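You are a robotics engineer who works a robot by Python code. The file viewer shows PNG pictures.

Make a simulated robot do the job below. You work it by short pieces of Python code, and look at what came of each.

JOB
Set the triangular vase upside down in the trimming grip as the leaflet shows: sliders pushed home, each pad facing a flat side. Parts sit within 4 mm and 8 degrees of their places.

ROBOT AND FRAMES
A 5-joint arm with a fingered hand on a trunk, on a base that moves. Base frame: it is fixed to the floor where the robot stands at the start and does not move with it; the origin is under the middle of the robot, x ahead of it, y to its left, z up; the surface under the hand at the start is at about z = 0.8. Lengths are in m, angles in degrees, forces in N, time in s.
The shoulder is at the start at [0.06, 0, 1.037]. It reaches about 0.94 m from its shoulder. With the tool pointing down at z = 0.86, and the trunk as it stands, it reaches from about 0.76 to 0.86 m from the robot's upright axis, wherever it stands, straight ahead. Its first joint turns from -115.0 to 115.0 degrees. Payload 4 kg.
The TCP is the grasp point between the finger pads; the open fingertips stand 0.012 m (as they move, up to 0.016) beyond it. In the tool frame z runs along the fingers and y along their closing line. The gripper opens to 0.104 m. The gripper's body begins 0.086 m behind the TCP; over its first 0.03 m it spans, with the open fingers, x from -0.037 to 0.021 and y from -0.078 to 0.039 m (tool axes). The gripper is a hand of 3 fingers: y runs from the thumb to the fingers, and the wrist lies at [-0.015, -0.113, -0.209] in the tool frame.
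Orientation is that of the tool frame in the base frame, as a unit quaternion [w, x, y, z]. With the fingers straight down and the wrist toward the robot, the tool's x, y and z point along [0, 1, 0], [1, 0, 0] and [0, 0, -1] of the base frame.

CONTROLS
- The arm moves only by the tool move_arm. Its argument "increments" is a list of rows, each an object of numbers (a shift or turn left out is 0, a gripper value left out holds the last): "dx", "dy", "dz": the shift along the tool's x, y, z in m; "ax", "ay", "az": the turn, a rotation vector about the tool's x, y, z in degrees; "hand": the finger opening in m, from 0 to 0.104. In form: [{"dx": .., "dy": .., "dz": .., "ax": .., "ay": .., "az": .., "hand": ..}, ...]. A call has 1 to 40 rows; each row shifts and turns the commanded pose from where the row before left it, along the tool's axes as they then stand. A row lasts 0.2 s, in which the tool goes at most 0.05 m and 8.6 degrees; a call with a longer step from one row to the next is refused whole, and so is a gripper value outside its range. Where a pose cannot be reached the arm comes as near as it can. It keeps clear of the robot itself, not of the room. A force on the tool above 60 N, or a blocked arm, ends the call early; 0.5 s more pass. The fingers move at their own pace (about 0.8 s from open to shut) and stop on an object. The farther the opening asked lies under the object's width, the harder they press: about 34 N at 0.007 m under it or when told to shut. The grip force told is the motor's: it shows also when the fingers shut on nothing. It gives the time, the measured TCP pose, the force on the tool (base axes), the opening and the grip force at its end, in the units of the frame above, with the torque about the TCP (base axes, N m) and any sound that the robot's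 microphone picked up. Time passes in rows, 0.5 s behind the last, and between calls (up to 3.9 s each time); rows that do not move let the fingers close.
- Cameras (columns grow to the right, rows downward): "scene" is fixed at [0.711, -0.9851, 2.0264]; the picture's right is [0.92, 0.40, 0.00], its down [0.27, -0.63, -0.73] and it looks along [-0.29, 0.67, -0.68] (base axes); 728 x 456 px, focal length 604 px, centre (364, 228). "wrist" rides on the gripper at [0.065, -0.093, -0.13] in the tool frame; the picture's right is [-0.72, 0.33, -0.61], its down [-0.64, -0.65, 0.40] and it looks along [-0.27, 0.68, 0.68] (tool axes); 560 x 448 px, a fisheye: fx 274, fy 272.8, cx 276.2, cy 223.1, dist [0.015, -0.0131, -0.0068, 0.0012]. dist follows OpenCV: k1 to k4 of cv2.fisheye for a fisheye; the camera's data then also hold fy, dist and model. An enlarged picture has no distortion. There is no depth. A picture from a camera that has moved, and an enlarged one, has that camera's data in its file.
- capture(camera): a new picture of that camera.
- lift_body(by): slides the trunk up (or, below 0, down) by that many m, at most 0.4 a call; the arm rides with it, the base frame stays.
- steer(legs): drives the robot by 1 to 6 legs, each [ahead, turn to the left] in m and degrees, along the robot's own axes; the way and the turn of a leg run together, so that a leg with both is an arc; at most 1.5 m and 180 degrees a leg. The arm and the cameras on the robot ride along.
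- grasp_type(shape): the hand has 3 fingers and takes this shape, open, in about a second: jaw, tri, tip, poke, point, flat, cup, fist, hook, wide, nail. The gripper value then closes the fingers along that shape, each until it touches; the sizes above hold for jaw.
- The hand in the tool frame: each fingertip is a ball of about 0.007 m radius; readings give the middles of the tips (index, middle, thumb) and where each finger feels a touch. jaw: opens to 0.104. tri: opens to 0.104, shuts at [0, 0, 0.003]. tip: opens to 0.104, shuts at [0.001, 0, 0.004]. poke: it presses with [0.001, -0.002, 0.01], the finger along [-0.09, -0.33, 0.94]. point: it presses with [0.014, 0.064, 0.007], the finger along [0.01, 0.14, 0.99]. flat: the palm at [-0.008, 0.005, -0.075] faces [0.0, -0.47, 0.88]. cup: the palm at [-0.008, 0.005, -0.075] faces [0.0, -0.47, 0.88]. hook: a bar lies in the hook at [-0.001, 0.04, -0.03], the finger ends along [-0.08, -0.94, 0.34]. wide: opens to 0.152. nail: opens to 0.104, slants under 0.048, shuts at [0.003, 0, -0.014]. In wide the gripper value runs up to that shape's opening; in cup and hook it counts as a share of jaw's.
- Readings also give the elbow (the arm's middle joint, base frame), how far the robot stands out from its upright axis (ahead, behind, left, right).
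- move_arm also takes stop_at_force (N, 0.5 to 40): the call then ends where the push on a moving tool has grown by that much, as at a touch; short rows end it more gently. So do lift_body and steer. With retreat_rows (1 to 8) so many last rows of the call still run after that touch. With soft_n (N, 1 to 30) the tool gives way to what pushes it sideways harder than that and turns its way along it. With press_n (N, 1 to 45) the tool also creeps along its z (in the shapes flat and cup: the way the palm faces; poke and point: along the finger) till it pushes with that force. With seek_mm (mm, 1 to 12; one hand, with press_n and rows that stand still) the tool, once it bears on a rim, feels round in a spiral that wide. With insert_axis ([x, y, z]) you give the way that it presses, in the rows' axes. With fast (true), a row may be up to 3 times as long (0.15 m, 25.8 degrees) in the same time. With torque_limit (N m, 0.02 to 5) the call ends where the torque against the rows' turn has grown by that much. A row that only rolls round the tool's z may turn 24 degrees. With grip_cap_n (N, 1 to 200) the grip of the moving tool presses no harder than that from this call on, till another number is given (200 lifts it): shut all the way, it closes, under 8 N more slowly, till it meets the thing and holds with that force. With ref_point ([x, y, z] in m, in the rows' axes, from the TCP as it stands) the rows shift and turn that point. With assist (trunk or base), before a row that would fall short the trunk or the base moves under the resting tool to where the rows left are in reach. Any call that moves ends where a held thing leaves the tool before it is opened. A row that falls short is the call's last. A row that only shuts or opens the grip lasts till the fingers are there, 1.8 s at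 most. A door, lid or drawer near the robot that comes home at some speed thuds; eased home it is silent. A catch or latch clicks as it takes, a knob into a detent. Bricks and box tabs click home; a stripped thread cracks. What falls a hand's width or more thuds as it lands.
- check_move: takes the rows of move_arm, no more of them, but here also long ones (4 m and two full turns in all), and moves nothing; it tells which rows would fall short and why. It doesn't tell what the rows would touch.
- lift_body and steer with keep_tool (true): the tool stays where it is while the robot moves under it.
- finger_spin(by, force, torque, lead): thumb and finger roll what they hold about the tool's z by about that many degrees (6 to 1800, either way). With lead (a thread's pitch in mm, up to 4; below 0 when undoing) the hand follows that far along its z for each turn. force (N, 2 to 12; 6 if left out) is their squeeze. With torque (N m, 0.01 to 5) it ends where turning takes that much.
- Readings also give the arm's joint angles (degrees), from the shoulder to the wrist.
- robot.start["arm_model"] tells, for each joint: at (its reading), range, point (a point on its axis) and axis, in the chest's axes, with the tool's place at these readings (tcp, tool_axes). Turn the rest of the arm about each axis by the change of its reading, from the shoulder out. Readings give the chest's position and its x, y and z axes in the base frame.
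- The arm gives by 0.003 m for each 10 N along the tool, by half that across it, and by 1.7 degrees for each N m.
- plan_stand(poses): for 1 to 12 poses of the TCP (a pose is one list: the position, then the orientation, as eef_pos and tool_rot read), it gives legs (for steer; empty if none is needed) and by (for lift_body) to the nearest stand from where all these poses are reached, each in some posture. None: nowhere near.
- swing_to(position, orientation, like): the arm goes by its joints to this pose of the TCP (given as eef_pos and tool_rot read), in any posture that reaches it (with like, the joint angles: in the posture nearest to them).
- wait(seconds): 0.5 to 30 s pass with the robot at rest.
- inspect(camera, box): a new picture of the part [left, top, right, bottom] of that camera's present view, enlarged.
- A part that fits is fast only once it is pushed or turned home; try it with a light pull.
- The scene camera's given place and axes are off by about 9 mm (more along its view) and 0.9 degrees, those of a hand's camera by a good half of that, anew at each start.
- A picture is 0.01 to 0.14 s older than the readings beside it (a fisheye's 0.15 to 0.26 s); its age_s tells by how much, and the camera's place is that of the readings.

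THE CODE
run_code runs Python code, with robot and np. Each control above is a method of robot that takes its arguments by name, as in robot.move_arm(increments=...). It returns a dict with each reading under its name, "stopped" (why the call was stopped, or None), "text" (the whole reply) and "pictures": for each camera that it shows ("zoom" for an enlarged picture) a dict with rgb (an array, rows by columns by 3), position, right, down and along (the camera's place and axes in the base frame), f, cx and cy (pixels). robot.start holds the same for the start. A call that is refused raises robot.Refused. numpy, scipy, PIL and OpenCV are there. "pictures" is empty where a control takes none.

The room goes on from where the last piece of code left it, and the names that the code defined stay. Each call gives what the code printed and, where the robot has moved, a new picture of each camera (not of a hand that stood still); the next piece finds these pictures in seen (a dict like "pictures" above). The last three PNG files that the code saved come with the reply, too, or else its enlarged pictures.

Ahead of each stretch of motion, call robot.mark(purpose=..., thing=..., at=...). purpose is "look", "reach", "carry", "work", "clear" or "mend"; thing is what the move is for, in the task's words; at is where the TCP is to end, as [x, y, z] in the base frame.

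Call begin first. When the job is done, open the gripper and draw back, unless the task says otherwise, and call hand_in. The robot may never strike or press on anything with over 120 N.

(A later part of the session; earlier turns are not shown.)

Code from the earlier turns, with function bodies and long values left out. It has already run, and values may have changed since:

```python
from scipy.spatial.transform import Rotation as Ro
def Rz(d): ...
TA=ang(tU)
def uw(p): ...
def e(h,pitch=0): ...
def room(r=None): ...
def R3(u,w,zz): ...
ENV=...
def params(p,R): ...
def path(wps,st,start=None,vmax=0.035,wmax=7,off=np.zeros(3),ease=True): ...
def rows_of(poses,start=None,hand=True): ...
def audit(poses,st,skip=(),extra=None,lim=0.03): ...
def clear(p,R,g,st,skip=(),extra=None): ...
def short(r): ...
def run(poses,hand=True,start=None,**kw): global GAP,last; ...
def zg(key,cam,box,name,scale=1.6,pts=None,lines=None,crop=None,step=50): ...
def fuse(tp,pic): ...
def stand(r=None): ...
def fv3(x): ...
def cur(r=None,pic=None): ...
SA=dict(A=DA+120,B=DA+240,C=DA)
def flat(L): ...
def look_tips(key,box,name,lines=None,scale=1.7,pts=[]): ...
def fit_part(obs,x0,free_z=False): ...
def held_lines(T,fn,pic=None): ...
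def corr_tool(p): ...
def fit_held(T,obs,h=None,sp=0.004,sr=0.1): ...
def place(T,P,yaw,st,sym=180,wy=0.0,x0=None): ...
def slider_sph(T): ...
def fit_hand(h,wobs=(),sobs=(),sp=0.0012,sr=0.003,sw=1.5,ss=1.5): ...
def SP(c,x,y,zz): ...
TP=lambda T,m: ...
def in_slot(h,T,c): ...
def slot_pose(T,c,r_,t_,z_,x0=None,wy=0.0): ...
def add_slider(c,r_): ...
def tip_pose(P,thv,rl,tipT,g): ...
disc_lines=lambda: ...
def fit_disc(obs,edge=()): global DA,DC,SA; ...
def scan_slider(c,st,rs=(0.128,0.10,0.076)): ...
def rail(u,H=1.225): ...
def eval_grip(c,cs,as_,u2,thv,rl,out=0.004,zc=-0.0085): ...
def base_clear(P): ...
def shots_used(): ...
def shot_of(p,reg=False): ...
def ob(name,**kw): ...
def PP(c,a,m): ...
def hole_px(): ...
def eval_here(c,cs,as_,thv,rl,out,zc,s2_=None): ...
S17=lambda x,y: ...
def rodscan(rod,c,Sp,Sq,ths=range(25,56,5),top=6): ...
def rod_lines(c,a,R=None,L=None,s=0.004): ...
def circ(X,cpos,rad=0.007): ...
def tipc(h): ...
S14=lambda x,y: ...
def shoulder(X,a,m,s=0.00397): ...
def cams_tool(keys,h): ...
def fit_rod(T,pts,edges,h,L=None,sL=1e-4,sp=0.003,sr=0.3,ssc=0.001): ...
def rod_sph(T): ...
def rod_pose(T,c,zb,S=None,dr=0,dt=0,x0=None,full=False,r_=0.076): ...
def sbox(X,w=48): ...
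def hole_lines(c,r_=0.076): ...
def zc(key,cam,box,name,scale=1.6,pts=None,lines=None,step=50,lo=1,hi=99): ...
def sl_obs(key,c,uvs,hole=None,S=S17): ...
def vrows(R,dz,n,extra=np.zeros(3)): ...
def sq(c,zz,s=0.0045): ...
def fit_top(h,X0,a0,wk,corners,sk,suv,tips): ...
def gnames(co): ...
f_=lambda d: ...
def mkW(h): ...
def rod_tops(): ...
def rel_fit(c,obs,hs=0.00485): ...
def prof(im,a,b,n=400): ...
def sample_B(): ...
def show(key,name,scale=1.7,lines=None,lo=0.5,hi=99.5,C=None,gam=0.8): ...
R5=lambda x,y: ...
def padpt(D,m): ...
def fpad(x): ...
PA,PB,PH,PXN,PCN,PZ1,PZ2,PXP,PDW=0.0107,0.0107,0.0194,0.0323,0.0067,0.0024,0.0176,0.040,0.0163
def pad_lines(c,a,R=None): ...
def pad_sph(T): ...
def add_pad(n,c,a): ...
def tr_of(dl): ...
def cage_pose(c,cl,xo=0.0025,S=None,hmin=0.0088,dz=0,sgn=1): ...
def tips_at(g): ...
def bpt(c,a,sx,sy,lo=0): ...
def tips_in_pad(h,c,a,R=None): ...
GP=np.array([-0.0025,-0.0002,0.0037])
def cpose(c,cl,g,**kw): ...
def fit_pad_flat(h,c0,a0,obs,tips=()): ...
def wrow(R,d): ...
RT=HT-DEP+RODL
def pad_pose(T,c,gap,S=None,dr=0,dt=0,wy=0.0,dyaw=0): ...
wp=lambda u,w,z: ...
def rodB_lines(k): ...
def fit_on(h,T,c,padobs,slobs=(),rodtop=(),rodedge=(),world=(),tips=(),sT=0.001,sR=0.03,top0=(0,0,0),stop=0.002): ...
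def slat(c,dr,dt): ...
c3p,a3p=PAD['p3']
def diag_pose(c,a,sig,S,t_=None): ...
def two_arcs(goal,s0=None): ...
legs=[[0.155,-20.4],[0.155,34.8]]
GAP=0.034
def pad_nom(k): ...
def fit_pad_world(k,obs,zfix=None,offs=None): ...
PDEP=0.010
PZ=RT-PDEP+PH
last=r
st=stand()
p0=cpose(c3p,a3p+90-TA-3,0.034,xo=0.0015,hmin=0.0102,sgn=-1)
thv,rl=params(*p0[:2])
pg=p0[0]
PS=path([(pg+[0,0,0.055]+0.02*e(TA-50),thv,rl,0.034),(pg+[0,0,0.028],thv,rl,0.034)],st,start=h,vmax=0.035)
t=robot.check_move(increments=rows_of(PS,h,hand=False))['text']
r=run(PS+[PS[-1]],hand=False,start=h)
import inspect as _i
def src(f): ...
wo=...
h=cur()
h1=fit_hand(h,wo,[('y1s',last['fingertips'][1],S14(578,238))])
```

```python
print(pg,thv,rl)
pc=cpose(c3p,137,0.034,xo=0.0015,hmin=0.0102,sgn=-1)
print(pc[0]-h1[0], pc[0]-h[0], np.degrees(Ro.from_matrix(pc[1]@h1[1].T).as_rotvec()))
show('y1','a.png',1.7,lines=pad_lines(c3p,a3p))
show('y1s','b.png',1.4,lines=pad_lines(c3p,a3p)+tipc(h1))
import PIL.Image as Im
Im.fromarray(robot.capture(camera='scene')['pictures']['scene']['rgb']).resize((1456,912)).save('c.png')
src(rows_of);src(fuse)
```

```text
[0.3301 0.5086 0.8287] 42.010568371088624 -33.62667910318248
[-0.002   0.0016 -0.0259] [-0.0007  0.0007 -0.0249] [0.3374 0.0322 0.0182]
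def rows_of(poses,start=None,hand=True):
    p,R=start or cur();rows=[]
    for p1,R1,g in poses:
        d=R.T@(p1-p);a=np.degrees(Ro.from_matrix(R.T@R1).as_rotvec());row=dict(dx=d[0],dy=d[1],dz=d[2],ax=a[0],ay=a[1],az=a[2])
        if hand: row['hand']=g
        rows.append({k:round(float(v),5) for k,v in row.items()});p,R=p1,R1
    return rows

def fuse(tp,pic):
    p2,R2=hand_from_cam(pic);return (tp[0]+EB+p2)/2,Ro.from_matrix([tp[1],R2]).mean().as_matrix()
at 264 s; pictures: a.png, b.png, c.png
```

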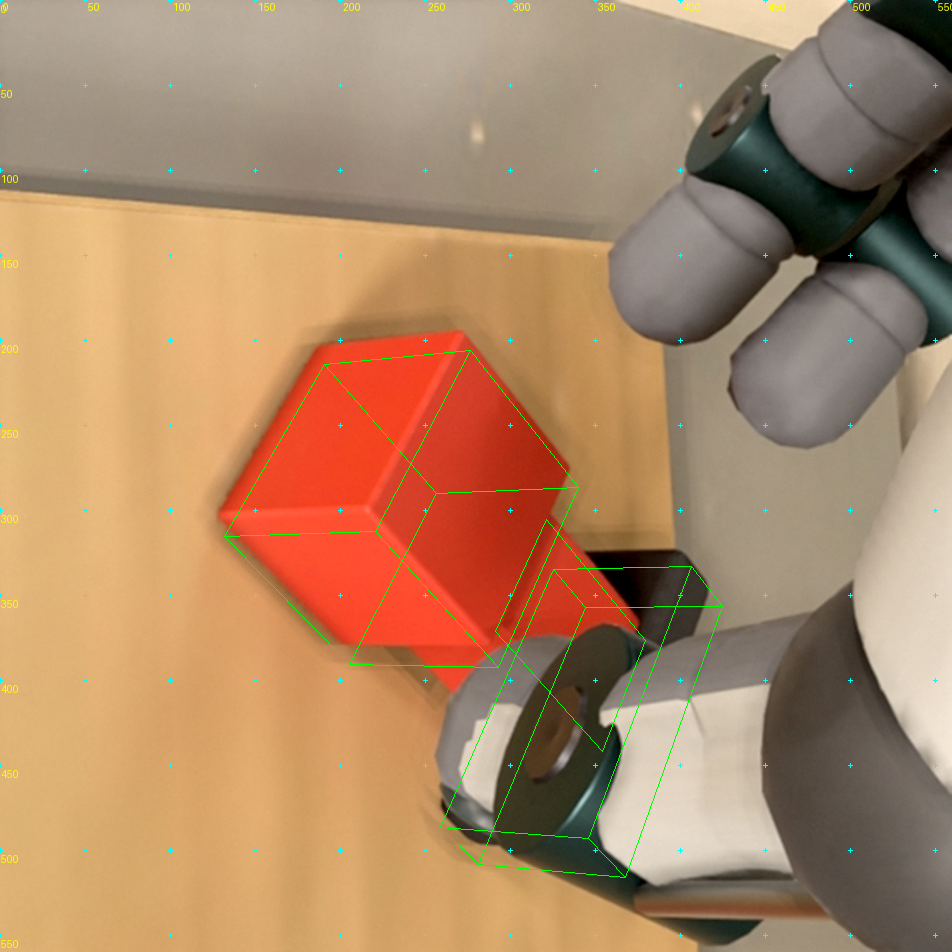

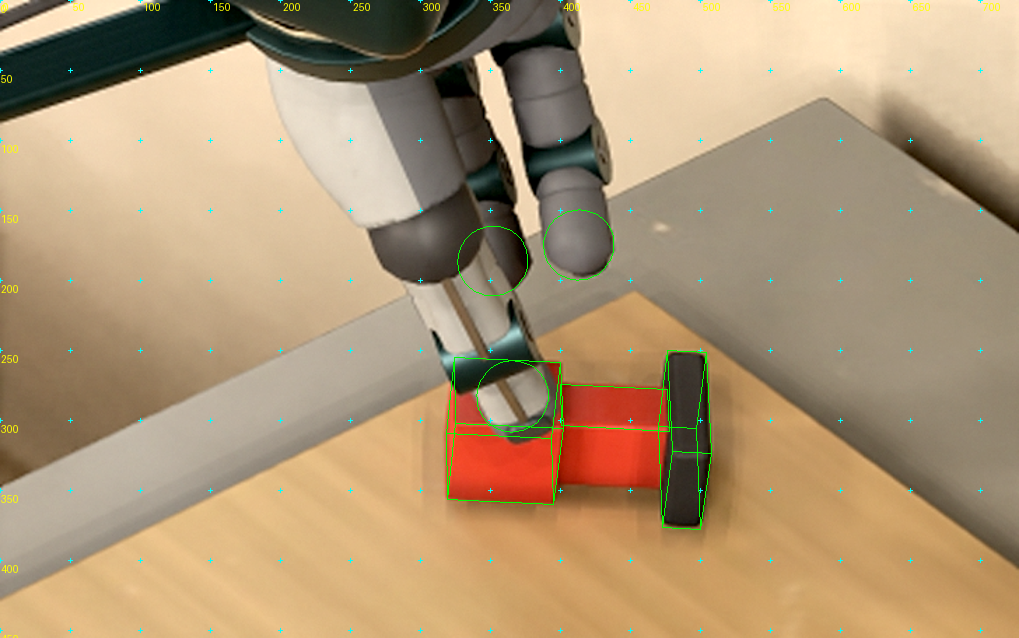

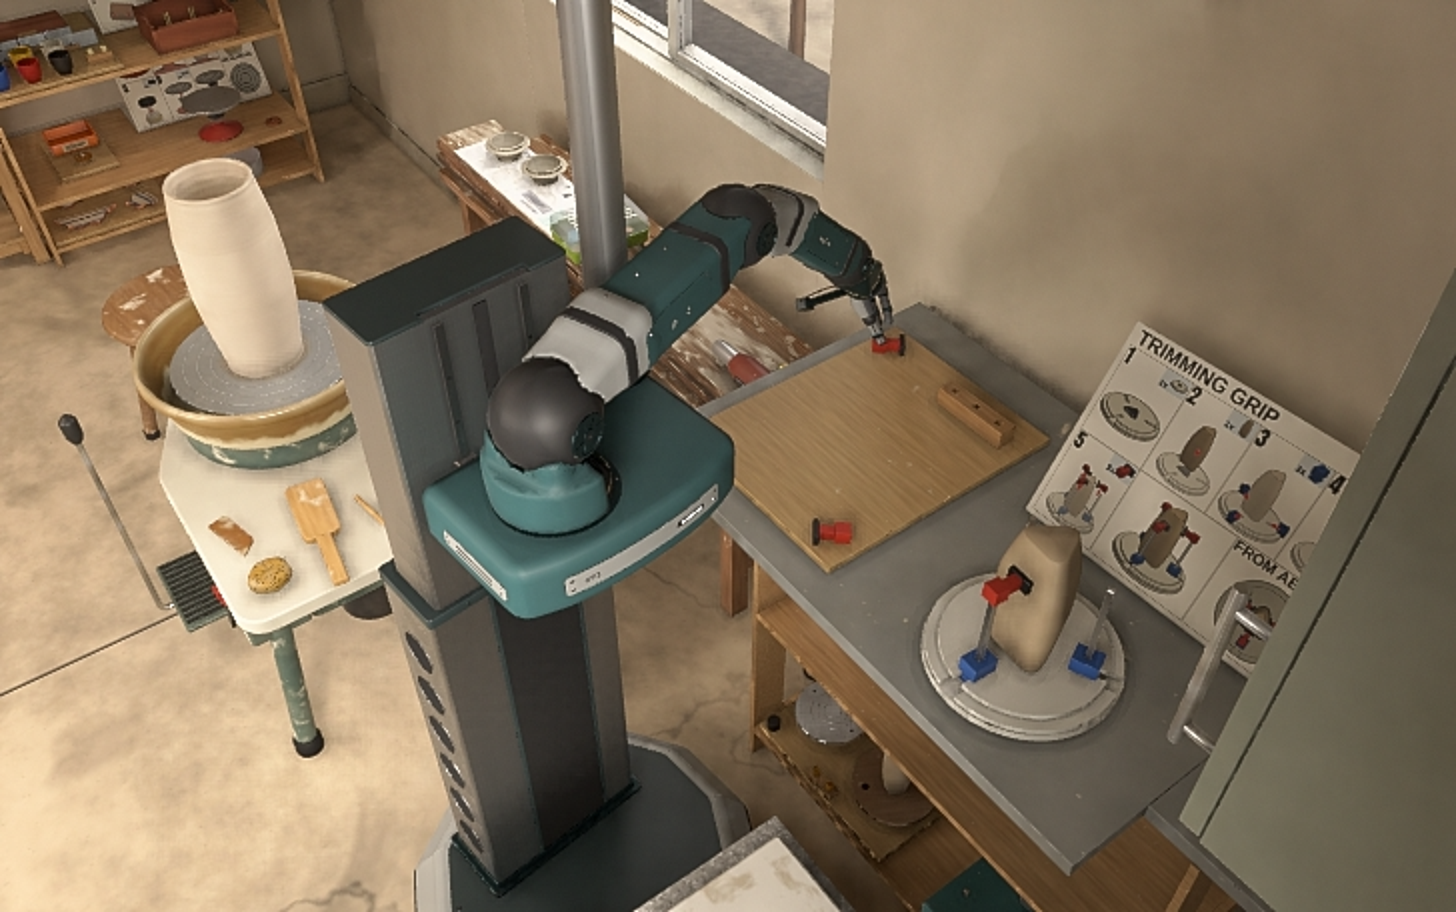

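```python
P,t_,r_,dl=cage_pose(c3p,137+TA,xo=-0.0012,hmin=0.0102,sgn=-1)
pc=tip_pose(P,t_,r_,GP,0.031)
print(t_,r_,dl,(pc[0]-h1[0])*1000)
tips_in_pad(pc[:2],c3p,a3p)
poses=[(h1[0]+(pc[0]-h1[0])*np.array([min(1,2*s),min(1,2*s),s]),pc[1],0.034-0.003*s) for s in (0.3,0.65,0.9,1)]
poses=[(p,R,0.0295) for p,R,g in poses]
audit(poses,st,skip=('p3',))
robot.mark(purpose='reach',thing='pad',at=[float(x) for x in pc[0]])
r=run(poses+[poses[-1]],start=h1,stop_at_force=5,grip_cap_n=2)
c=look_tips('y2',[190,150,400,360],'a.png',lines=pad_lines(c3p,a3p))
c=zc('y2s','scene',sbox(c3p,40),'b.png',1.4,lines=pad_lines(c3p,a3p)+tipc(cur()))
```

```text
41.947706440150284 -33.437251199774884 26.156091295835836 [ -4.5582   0.8082 -25.9305]
tips in pad frame (x to plate, y, height above its underside) mm [[-8.3, 24.8, 9.4], [8.4, 23.6, 15.3], [-5.5, -24.7, 13.5]] closing line 137.0 pad 50.0
4 rows; joint margin 7.9 (1, array([-104.,   80.,   53.,    6.,  -33.])) near: {'table': (0.0159, 3), 'board': (0.0011, 3)}
{'stopped': None, 'clock': 265.3, 'eef_pos': [0.3219, 0.5089, 0.8294], 'wrist_force': [0.4, 0.4, -0.8], 'torque': [0.0, 0.0, 0.01], 'finger_gap': 0.0299, 'finger_force': 0.2, 'fingertips': [[0.0057, 0.0211, 0.004], [-0.0106, 0.0218, 0.0038], [0.0001, -0.0224, 0.0032]], 'joint angles': [-104.3, 80.7, 0.0, 52.3, 0.0, 4.9, -33.2], 'chest position': [0.1337, -0.2118, 1.2259]} ["joints allow a turn about the tool's z of: [0.0, 0.0]"]
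pos err mm [-2.9  0.7  0.7] rot err [0.26 0.16 0.03]
at 265 s; pictures: scene, wrist, a.png, b.png
```

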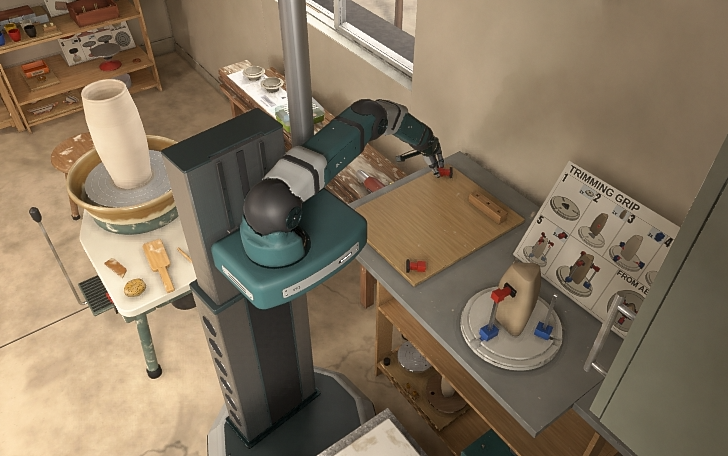

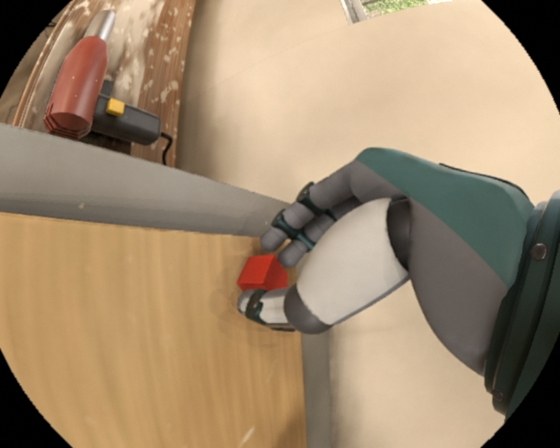

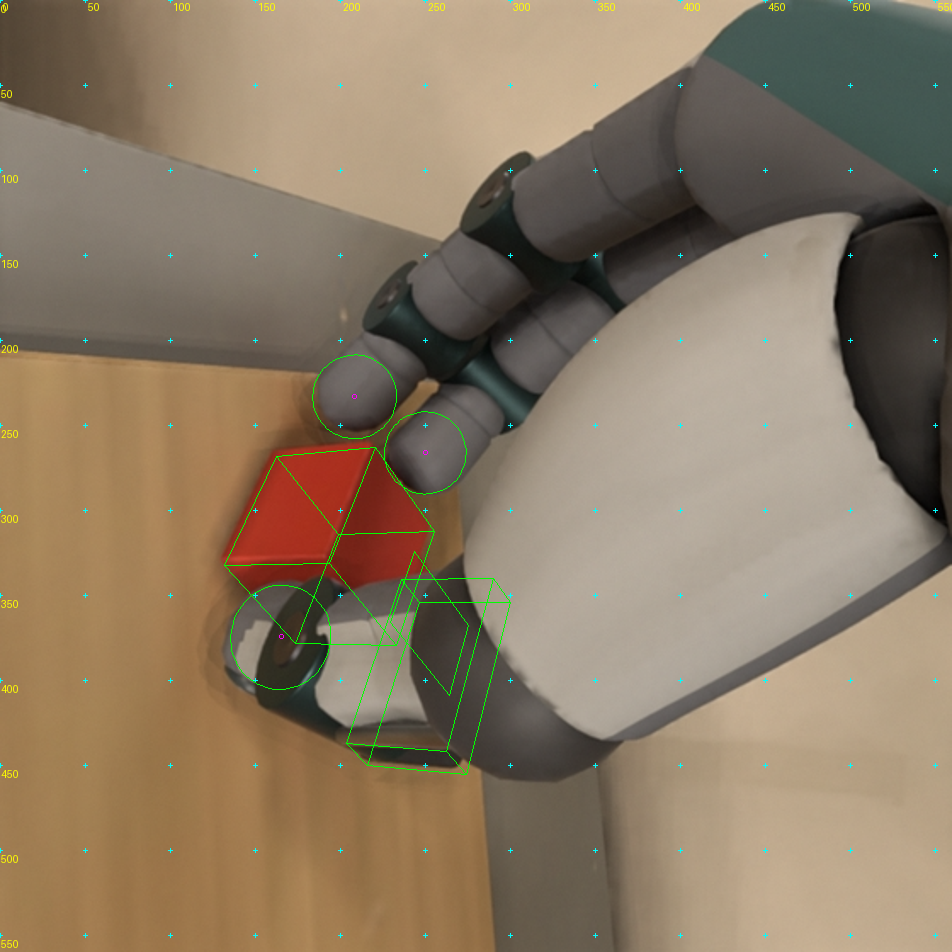

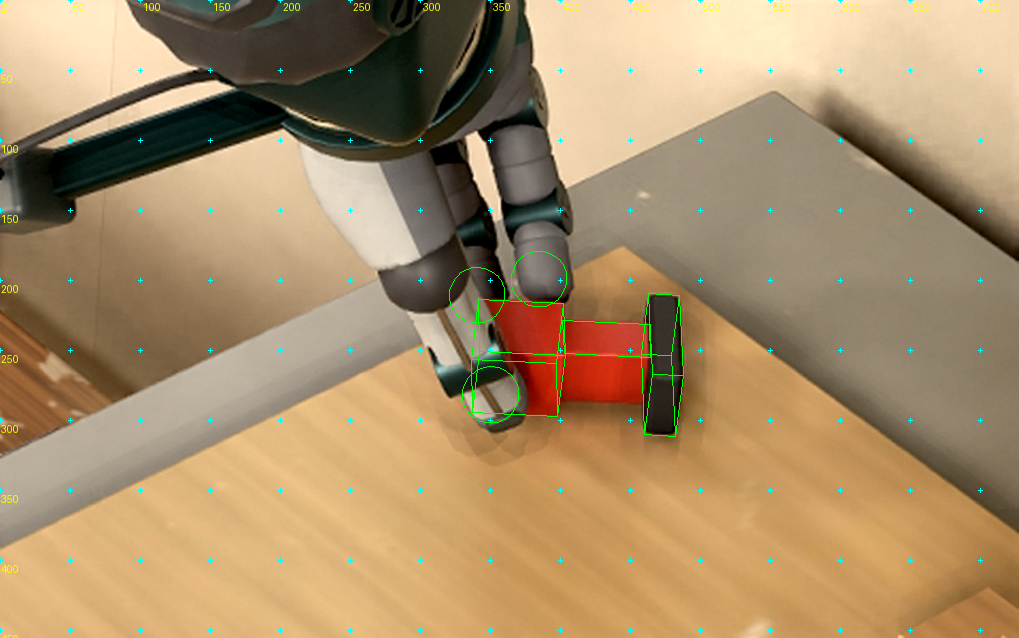

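```python
h=cur();h2=(h[0]+np.array([0.0013,-0.0005,0.0004]),h[1]);tips_in_pad(h2,c3p,a3p)
cls=[137,137,135,131,126,120,114,108,103,98,95,93.5]
poses=[cpose(c3p,cl,0.0238,xo=-0.001,hmin=0.0102,sgn=-1) for cl in cls]
audit(poses,st,skip=('p3',))
robot.mark(purpose='work',thing='pad',at=[float(x) for x in poses[-1][0]])
r=run(poses+[poses[-1]],start=h2,stop_at_force=5,grip_cap_n=2)
c=look_tips('y3',[190,150,400,360],'a.png',lines=pad_lines(c3p,13+TA))
c=zc('y3s','scene',sbox(c3p,40),'b.png',1.4,lines=pad_lines(c3p,13+TA)+tipc(cur()))
```

```text
tips in pad frame (x to plate, y, height above its underside) mm [[-9.1, 22.5, 11.2], [6.0, 22.4, 17.4], [-6.4, -21.2, 13.9]] closing line 137.0 pad 50.0
12 rows; joint margin 8.0 (0, array([-104.,   81.,   51.,    5.,  -33.])) near: {'table': (0.0159, 11), 'board': (0.0011, 11)}
{'stopped': None, 'clock': 268.1, 'eef_pos': [0.3257, 0.5126, 0.8269], 'wrist_force': [-0.1, 0.1, -0.8], 'torque': [0.0, 0.04, 0.0], 'finger_gap': 0.0241, 'finger_force': 0.0, 'fingertips': [[0.0062, 0.0191, 0.0034], [-0.0112, 0.0189, 0.0031], [-0.0001, -0.021, 0.0029]], 'joint angles': [-101.6, 82.5, 0.0, 48.0, 0.0, 11.2, 18.8], 'chest position': [0.1337, -0.2119, 1.2259]} ["joints allow a turn about the tool's z of: [0.0, 0.0]"]
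pos err mm [-1.6  1.7 -1.4] rot err [ 0.02  0.13 -0.04]
at 268 s; pictures: scene, wrist, a.png, b.png
```

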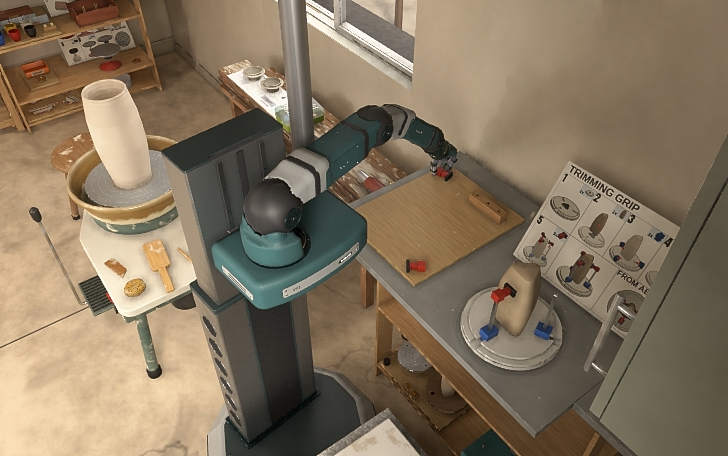

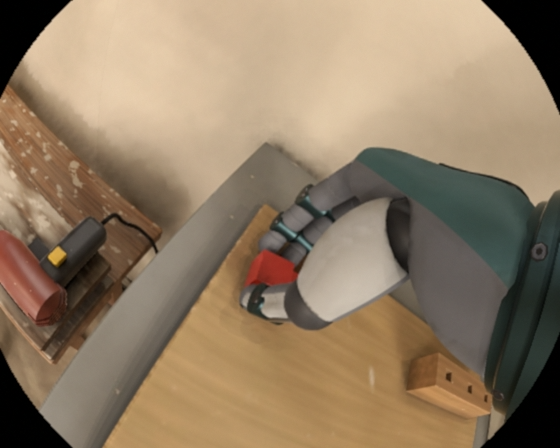

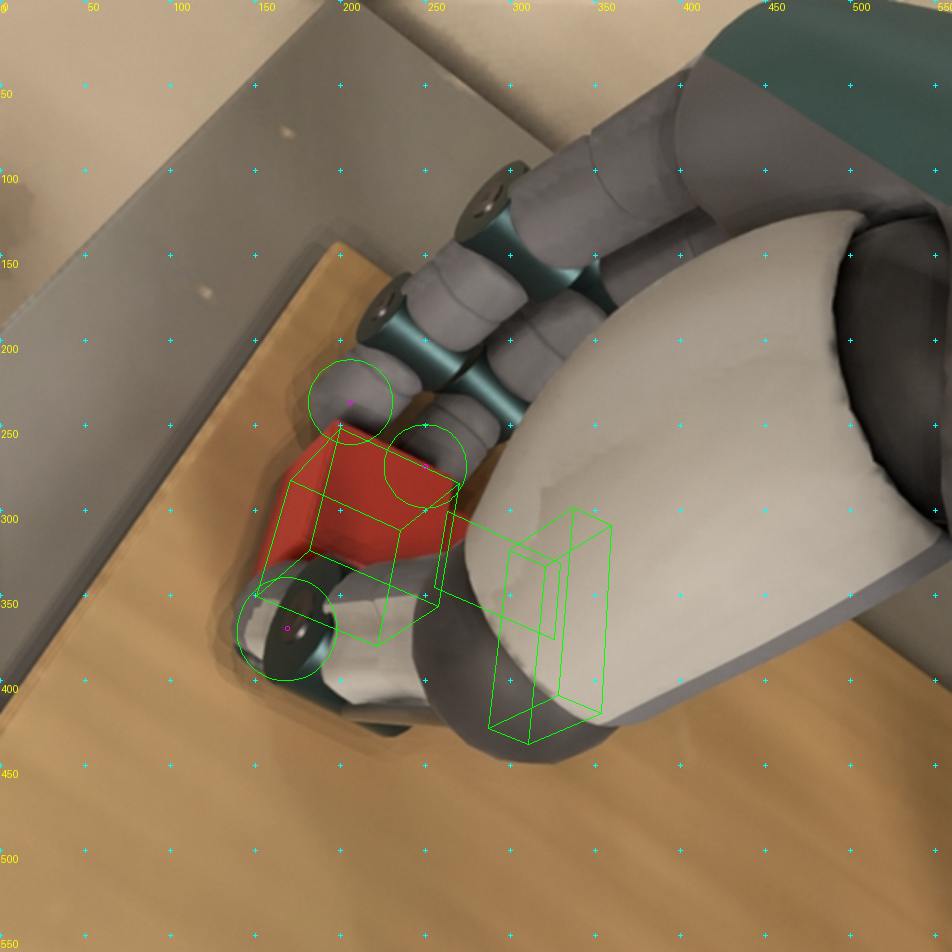

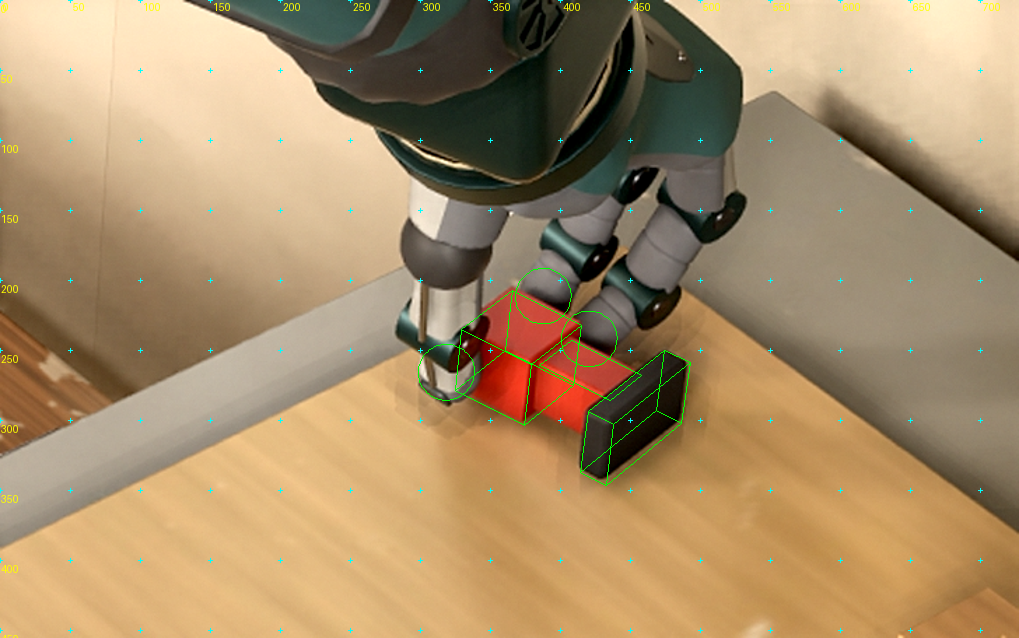

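```python
c=zc('y4s','scene',sbox(c3p+0.012*e(13+TA),22),'b.png',1.4)
c=zc('y4','wrist',[230,220,320,310],'a.png',1.7)
for dl in [100,102,104,106]:
    pc=cpose(c3p,dl,0.02,xo=0.0,hmin=0.0102,sgn=-1)
    T=(pc[1].T@(c3p-pc[0]),pc[1].T@Rz(dl-90+TA))
    o=pad_pose(T,'A',0.015);print(dl,o[2].round(1),'yawerr',round(o[3],1),'tilt',round(o[4],1))
```

```text
100 [37.4 10.7] yawerr -1.7 tilt 0.0
102 [37.2  8.3] yawerr 0.3 tilt 0.0
104 [37.   5.9] yawerr 2.3 tilt 0.0
106 [36.9  3.6] yawerr 4.4 tilt 0.0
at 268 s; pictures: b.png, a.png
```

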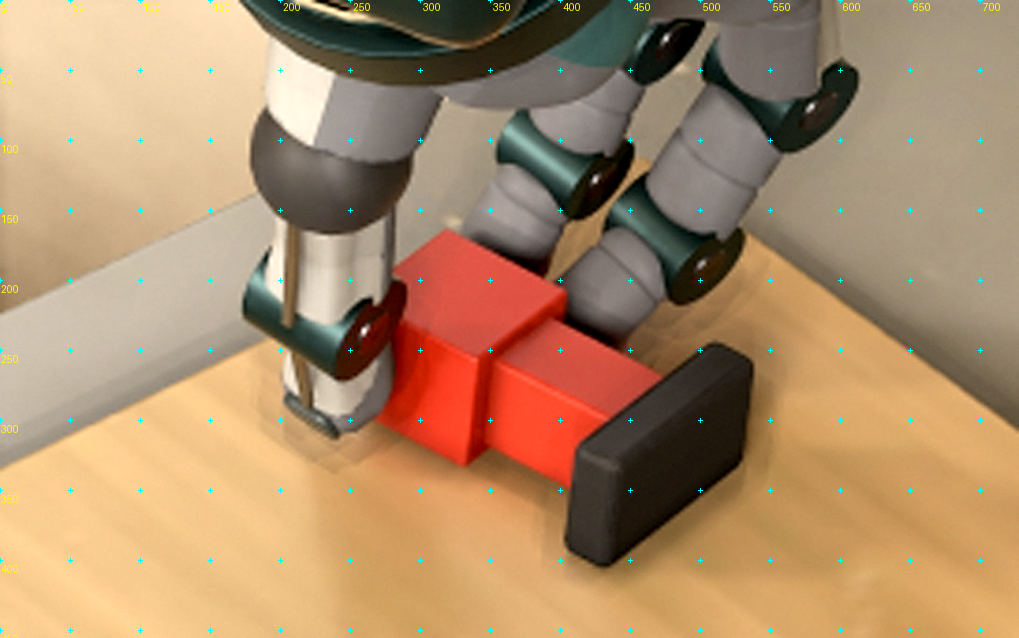

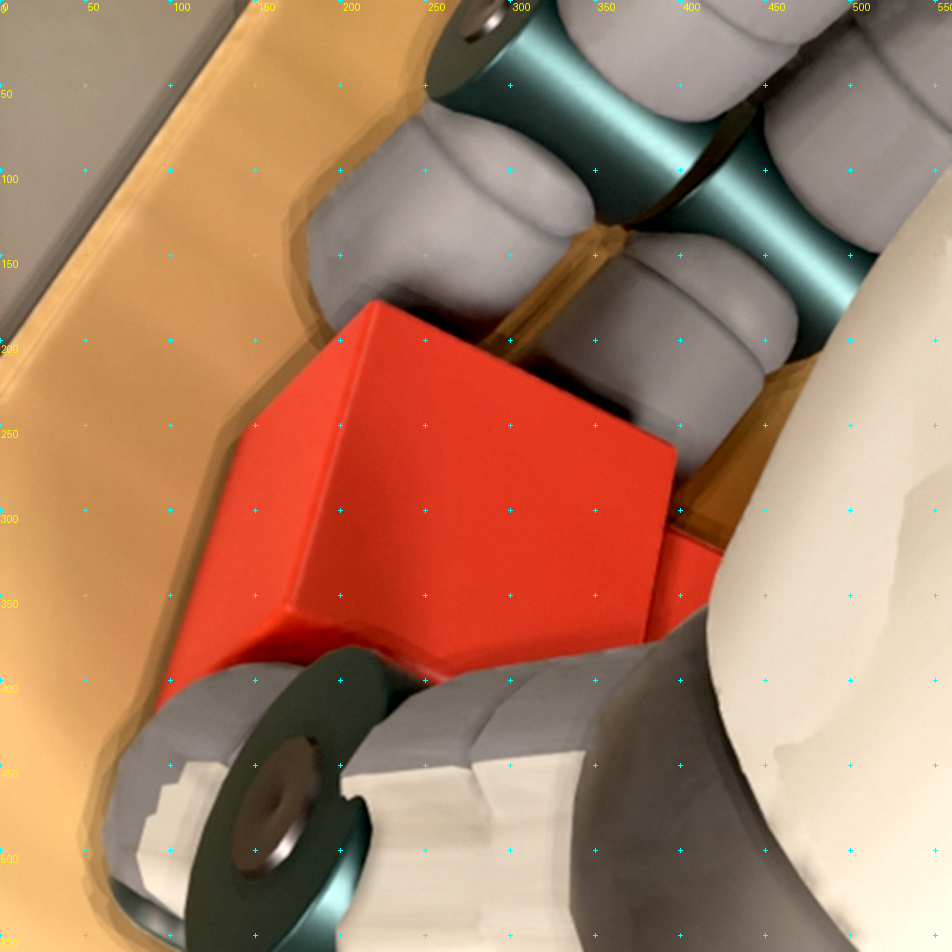

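```python
obs=[('y4',S17,[(('b',-1,1,0),(375,297)),(('b',1,1,0),(678,448)),(('b',-1,-1,0),(289,609)),(('b',-1,1,1),(243,428))]),
('y4s',S14,[(('b',-1,1,0),(447,230)),(('b',1,1,0),(567,289)),(('b',1,-1,0),(478,357)),(('b',1,-1,1),(467,466)),(('p',-1,1,0),(716,340)),(('p',1,1,0),(756,360)),(('p',1,-1,0),(615,469)),(('p',-1,-1,0),(575,447)),(('p',1,-1,1),(604,570)),(('p',-1,-1,1),(563,549))])]
h3,c3n,a3n=fit_pad_flat(cur(),c3p,13+TA,obs)
tips_in_pad(h3,c3n,a3n)
show('y4s','b.png',1.4,lines=pad_lines(c3n,a3n)+tipc(h3))
```

```text
hand [ 0.5 -0.4  0. ] pad [0.3318 0.5102] room dir 12.0 res [-0.  0.  1. -1. -2. -2.  1.  3.  0. -1.  0.  1. -1.  2. -2.  0. -3. -1.  0.  1.  3. -1.  0. -2.  1.  1. -0. -0.]
tips in pad frame (x to plate, y, height above its underside) mm [[-7.2, 20.4, 12.4], [9.6, 17.6, 9.3], [-7.0, -20.2, 11.8]] closing line 93.4 pad 12.0
at 268 s; pictures: b.png
```

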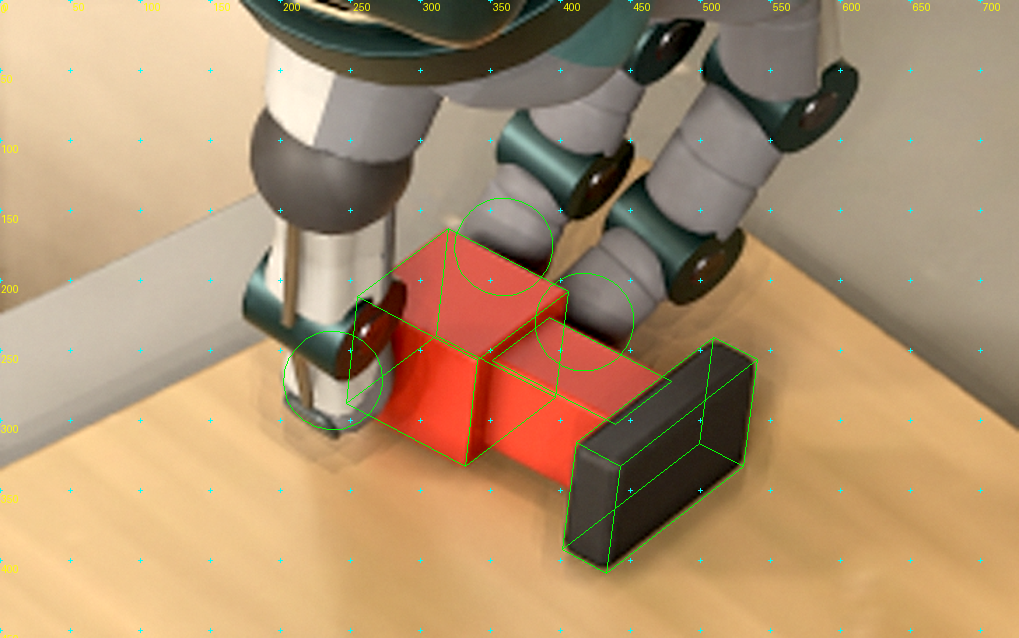

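```python
pc=cpose(c3n,101.7,0.0241,xo=0.0005,hmin=0.0102,sgn=-1)
tips_in_pad(pc[:2],c3n,a3n)
mid=cpose(c3n,97.5,0.0241,xo=0.0,hmin=0.0102,sgn=-1)
robot.mark(purpose='reach',thing='pad',at=[float(x) for x in pc[0]])
rows=rows_of([mid,pc],h3,hand=False)+[dict(dz=0),dict(hand=0.0),dict(dz=0),dict(dz=0)]
r=robot.move_arm(increments=rows,grip_cap_n=7.5);last=r;short(r);GAP=0.0
c=zc('y5s','scene',sbox(c3p+0.012*e(13+TA),22),'b.png',1.4)
c=zc('y5','wrist',[230,220,320,310],'a.png',1.7)
```

```text
tips in pad frame (x to plate, y, height above its underside) mm [[-8.1, 19.3, 12.0], [9.3, 19.1, 10.8], [-1.9, -20.8, 12.1]] closing line 101.7 pad 12.0
{'stopped': None, 'clock': 270.1, 'eef_pos': [0.329, 0.5116, 0.8276], 'wrist_force': [0.5, 0.7, -0.5], 'torque': [-0.01, -0.03, 0.01], 'finger_gap': 0.0178, 'finger_force': 7.5, 'fingertips': [[0.0054, 0.0155, 0.0041], [-0.0114, 0.0162, 0.0049], [0.0006, -0.0171, 0.0029]], 'joint angles': [-101.8, 83.3, 0.0, 45.3, 0.0, 14.1, 8.6], 'chest position': [0.1337, -0.2118, 1.2259]} ['mean force: [0.19, -0.1, 0.11]', 'touch: [[0.0057, 0.0102, 0.0045], [-0.0108, 0.01, 0.0042], [-0.0004, -0.0123, 0.003]]', "joints allow a turn about the tool's z of: [0.0, 0.0]"]
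at 270 s; pictures: scene, wrist, b.png, a.png
```

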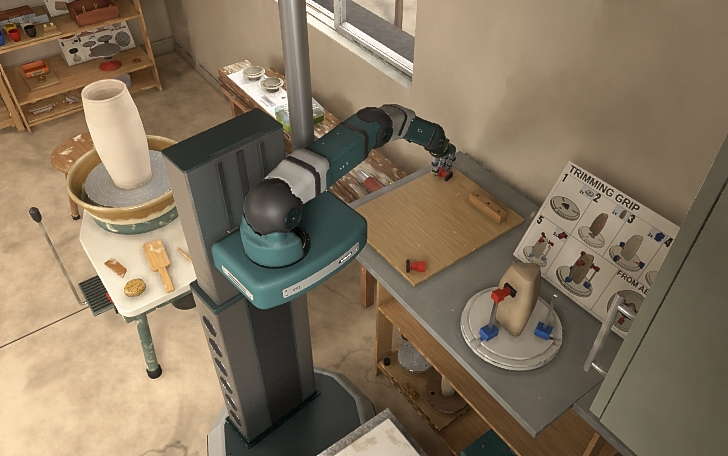

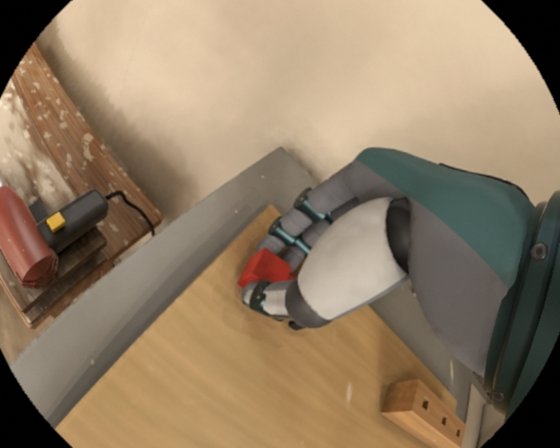

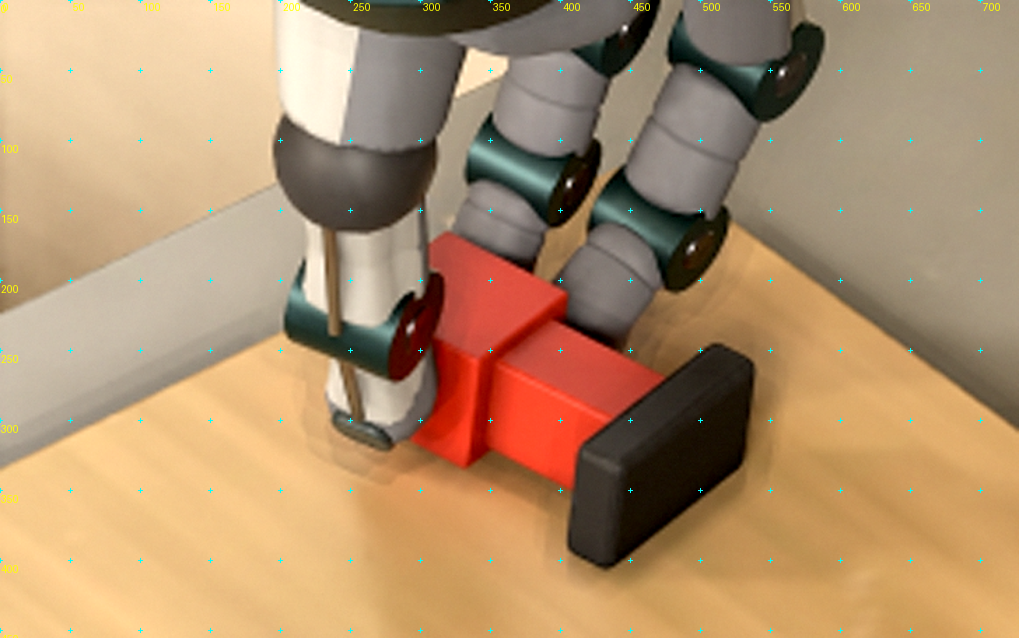

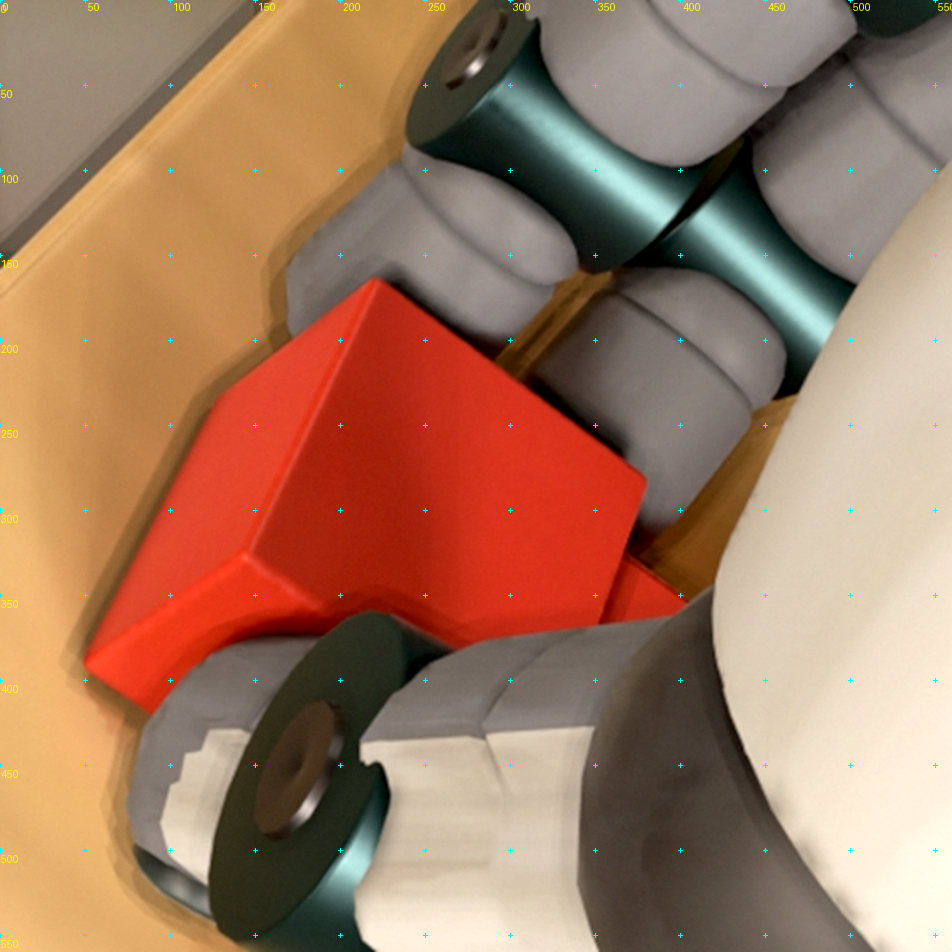

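```python
obs=[('y5',S17,[(('b',-1,1,0),(377,275)),(('b',1,1,0),(648,480)),(('b',-1,-1,0),(245,556)),(('b',-1,1,1),(220,396)),(('b',-1,-1,1),(82,664))]),
('y5s',S14,[(('b',-1,1,0),(448,231)),(('b',1,1,0),(568,290)),(('b',1,-1,0),(479,358)),(('b',1,-1,1),(468,467)),(('p',-1,1,0),(717,341)),(('p',1,1,0),(757,361)),(('p',1,-1,0),(617,470)),(('p',-1,-1,0),(577,448)),(('p',1,-1,1),(606,571)),(('p',-1,-1,1),(565,550))])]
h4,c3m,a3m=fit_pad_flat(cur(),c3n,a3n,obs)
tips_in_pad(h4,c3m,a3m)
T3=(h4[1].T@(c3m-h4[0]),h4[1].T@Rz(a3m));print(T3[0]*1000)
ENV.pop('p3',None)
o=pad_pose(T3,'A',0.015);print(o[0],o[2],o[3],o[4],uw(o[0]),list(ENV))
print(uw(h4[0]),h4[0][2])
print(f_(clear(o[0],o[1],0.02,st,extra=pad_sph(T3))[0]),clear(o[0],o[1],0.02,st)[1:])
```

```text
hand [-0.1 -0.3  0.2] pad [0.332 0.51 ] room dir 12.1 res [ 0.  1.  1.  0. -2. -0.  0. -0. -0. -1. -0. -1.  0.  1. -0.  2. -1.  0. -2. -1.  0.  1.  3. -1.  0. -2.  1.  1. -1. -0.]
tips in pad frame (x to plate, y, height above its underside) mm [[-6.7, 16.1, 11.6], [10.0, 16.7, 9.2], [-2.0, -16.6, 12.3]] closing line 101.8 pad 12.1
[-0.6174 -0.5216 -4.3278]
[0.6558 0.0735 1.0051] [37.3465  8.6159] 0.29053991101500287 0.0012111979120759068 [0.526 0.399] ['table', 'board', 'wall', 'leaf', 'counter', 'disc', 'rack', 'p1', 'wheelpot', 'vase', 'slC', 'cabinet', 'slA', 'slB', 'rodA', 'rodC', 'rodB', 'padB']
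[0.023 0.608] 0.8279825838116439
{'vase': 0.007, 'rodA': 0.015} (array([-55.5646,  33.3534,   0.    , 113.6776,   0.    ,  -4.3845,   8.6167]), np.float64(33.32243042604168))
at 270 s; pictures: none, as the robot has not moved
```

```python
GAP=0.02
hov=o
print('hand only',f_(clear(hov[0],hov[1],0.02,st)[0]))
for gp in (0.003,-0.01):
    oo=pad_pose(T3,'A',gp);print(gp,f_(clear(oo[0],oo[1],0.02,st)[0]),f_(clear(oo[0],oo[1],0.034,st)[0]),f_(clear(oo[0],oo[1],0.02,st,extra=pad_sph(T3))[0]))
t0,r0=params(*h4)
wp=[(h4[0]+[0,0,0.02],t0,r0,0.02),(R3(0.08,0.59,0.91),t0,r0,0.02),(R3(0.27,0.52,1.0),t0,r0,0.02),(hov[0]+0.05*e(SA['A'])+[0,0,0.008],*hov[2],0.02),(hov[0]+0.012*e(SA['A'])+[0,0,0.002],*hov[2],0.02),(hov[0],*hov[2],0.02)]
poses=path(wp,st,start=h4,vmax=0.035)
audit(poses,st,extra=pad_sph(T3),lim=0.06)
print([np.r_[uw(p),p[2]].round(3).tolist() for p,_,_ in poses])
```

```text
hand only {'rodA': 0.022}
0.003 {'vase': 0.029, 'rodA': 0.012} {'vase': 0.029, 'rodA': 0.018} {'vase': 0.004, 'rodA': 0.003}
-0.01 {'vase': 0.026, 'rodA': 0.006} {'vase': 0.027, 'rodA': 0.013} {'vase': 0.002, 'rodA': -0.001}
20 rows; joint margin 10.2 (0, array([-102.,   82.,   46.,   14.,    9.])) near: {'table': (0.0248, 0), 'board': (0.01, 0), 'vase': (0.0066, 19), 'rodA': (0.0148, 19), 'padB': (0.0466, 19)}
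[[0.023, 0.608, 0.84], [0.028, 0.607, 0.864], [0.051, 0.6, 0.888], [0.077, 0.591, 0.908], [0.104, 0.582, 0.927], [0.131, 0.572, 0.945], [0.159, 0.562, 0.961], [0.188, 0.552, 0.976], [0.218, 0.54, 0.988], [0.248, 0.529, 0.996], [0.279, 0.516, 1.001], [0.311, 0.504, 1.004], [0.343, 0.492, 1.007], [0.374, 0.48, 1.009], [0.405, 0.467, 1.011], [0.436, 0.453, 1.012], [0.467, 0.437, 1.013], [0.496, 0.42, 1.012], [0.516, 0.405, 1.007], [0.526, 0.399, 1.005]]
at 270 s; pictures: none, as the robot has not moved
```

```python
robot.mark(purpose='carry',thing='pad',at=[float(x) for x in hov[0]])
r=run(poses+[poses[-1]]*2,hand=False,start=h4,grip_cap_n=10)
h=cur()
c=zc('z1s','scene',sbox(SP('A',0.066,0,RT+0.015),26),'b.png',1.4,lines=held_lines(T3,pad_lines)+rod_lines(SP('A',0.076,0,RT),SA['A']))
c=zc('z1','wrist',[200,210,350,360],'a.png',1.7,lines=held_lines(T3,pad_lines)+rod_lines(SP('A',0.076,0,RT),SA['A'])+hole_lines('A'))
```

```text
{'stopped': None, 'clock': 274.6, 'eef_pos': [0.6511, 0.0741, 1.0081], 'wrist_force': [0.2, -0.1, -0.6], 'torque': [-0.01, 0.01, 0.02], 'finger_gap': 0.0172, 'finger_force': 10.4, 'fingertips': [[0.0052, 0.0139, 0.0041], [-0.0115, 0.0146, 0.0041], [0.0006, -0.0171, 0.0029]], 'joint angles': [-55.7, 32.5, 0.0, 114.4, 0.0, -4.3, 8.8], 'chest position': [0.1337, -0.212, 1.2259]} ['mean force: [0.1, -0.06, 0.07]', 'touch: [[0.005, 0.0101, 0.0035], [-0.0112, 0.0109, 0.0035], [0.0002, -0.0119, 0.0039]]', "joints allow a turn about the tool's z of: [0.0, 0.0]"]
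pos err mm [-3.  -0.   3.2] rot err [ 0.15 -0.02  0.  ]
at 275 s; pictures: scene, wrist, b.png, a.png
```

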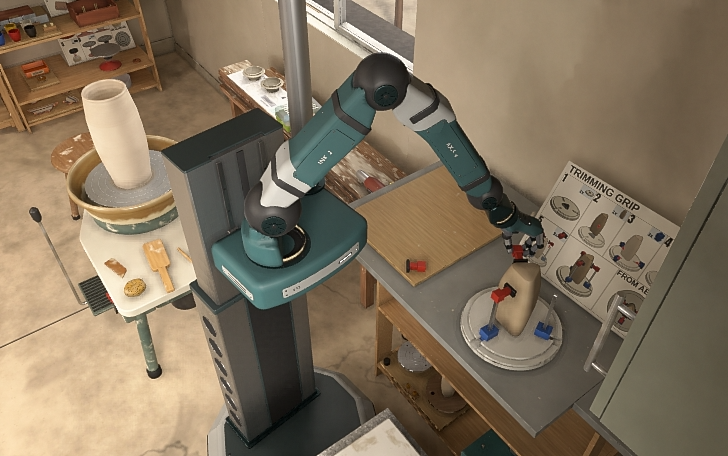

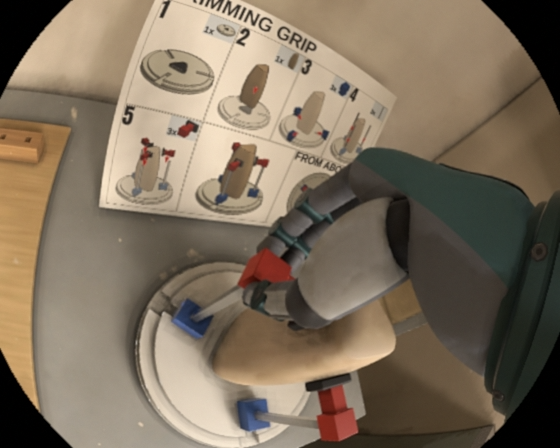

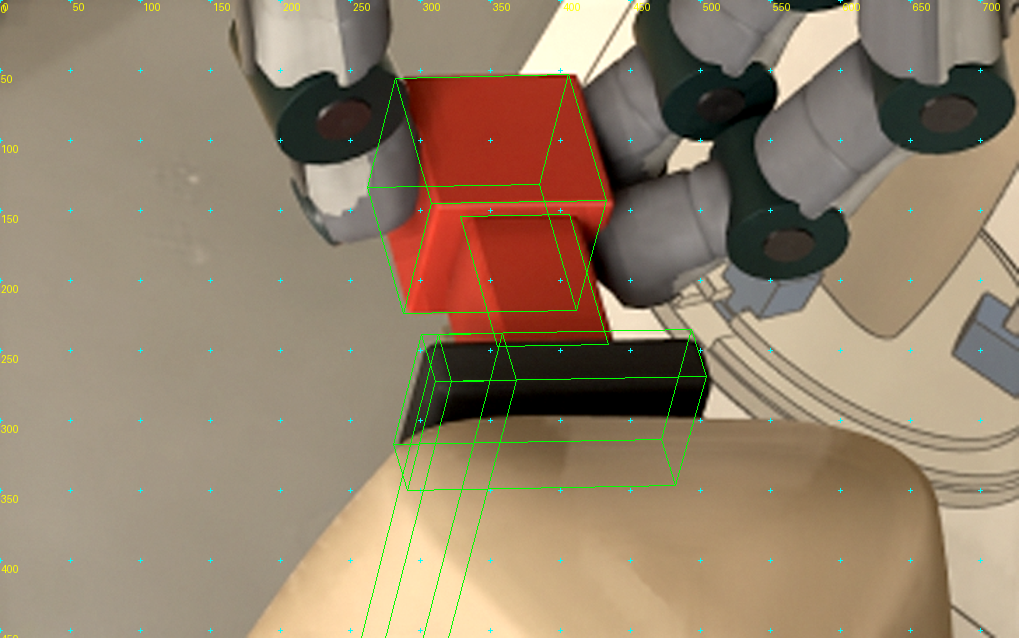

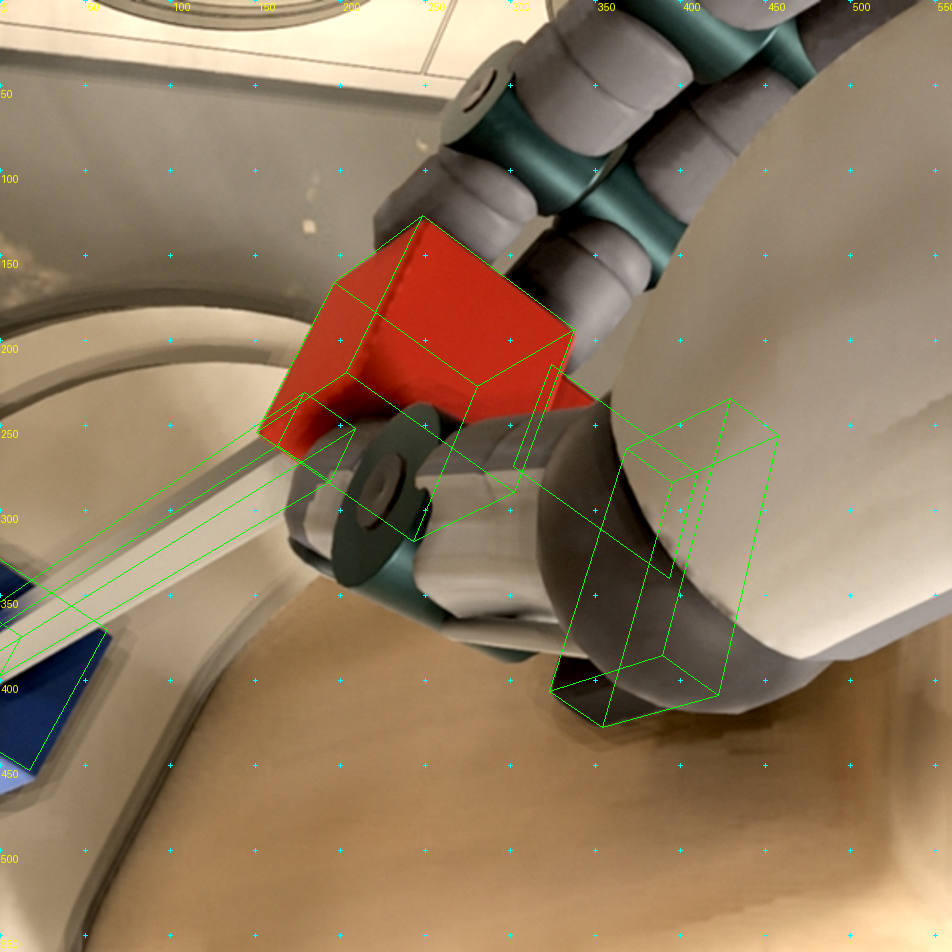

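```python
c=zc('z2','wrist',[165,240,300,375],'a.png',1.7)
c=zc('z2s','scene',sbox(SP('A',0.066,0,RT+0.02),22),'b.png',1.4)
show('topA','c.png',1.4,lines=rod_lines(SP('A',0.076,0,RT),SA['A']))
```

```text
at 275 s; pictures: a.png, b.png, c.png
```

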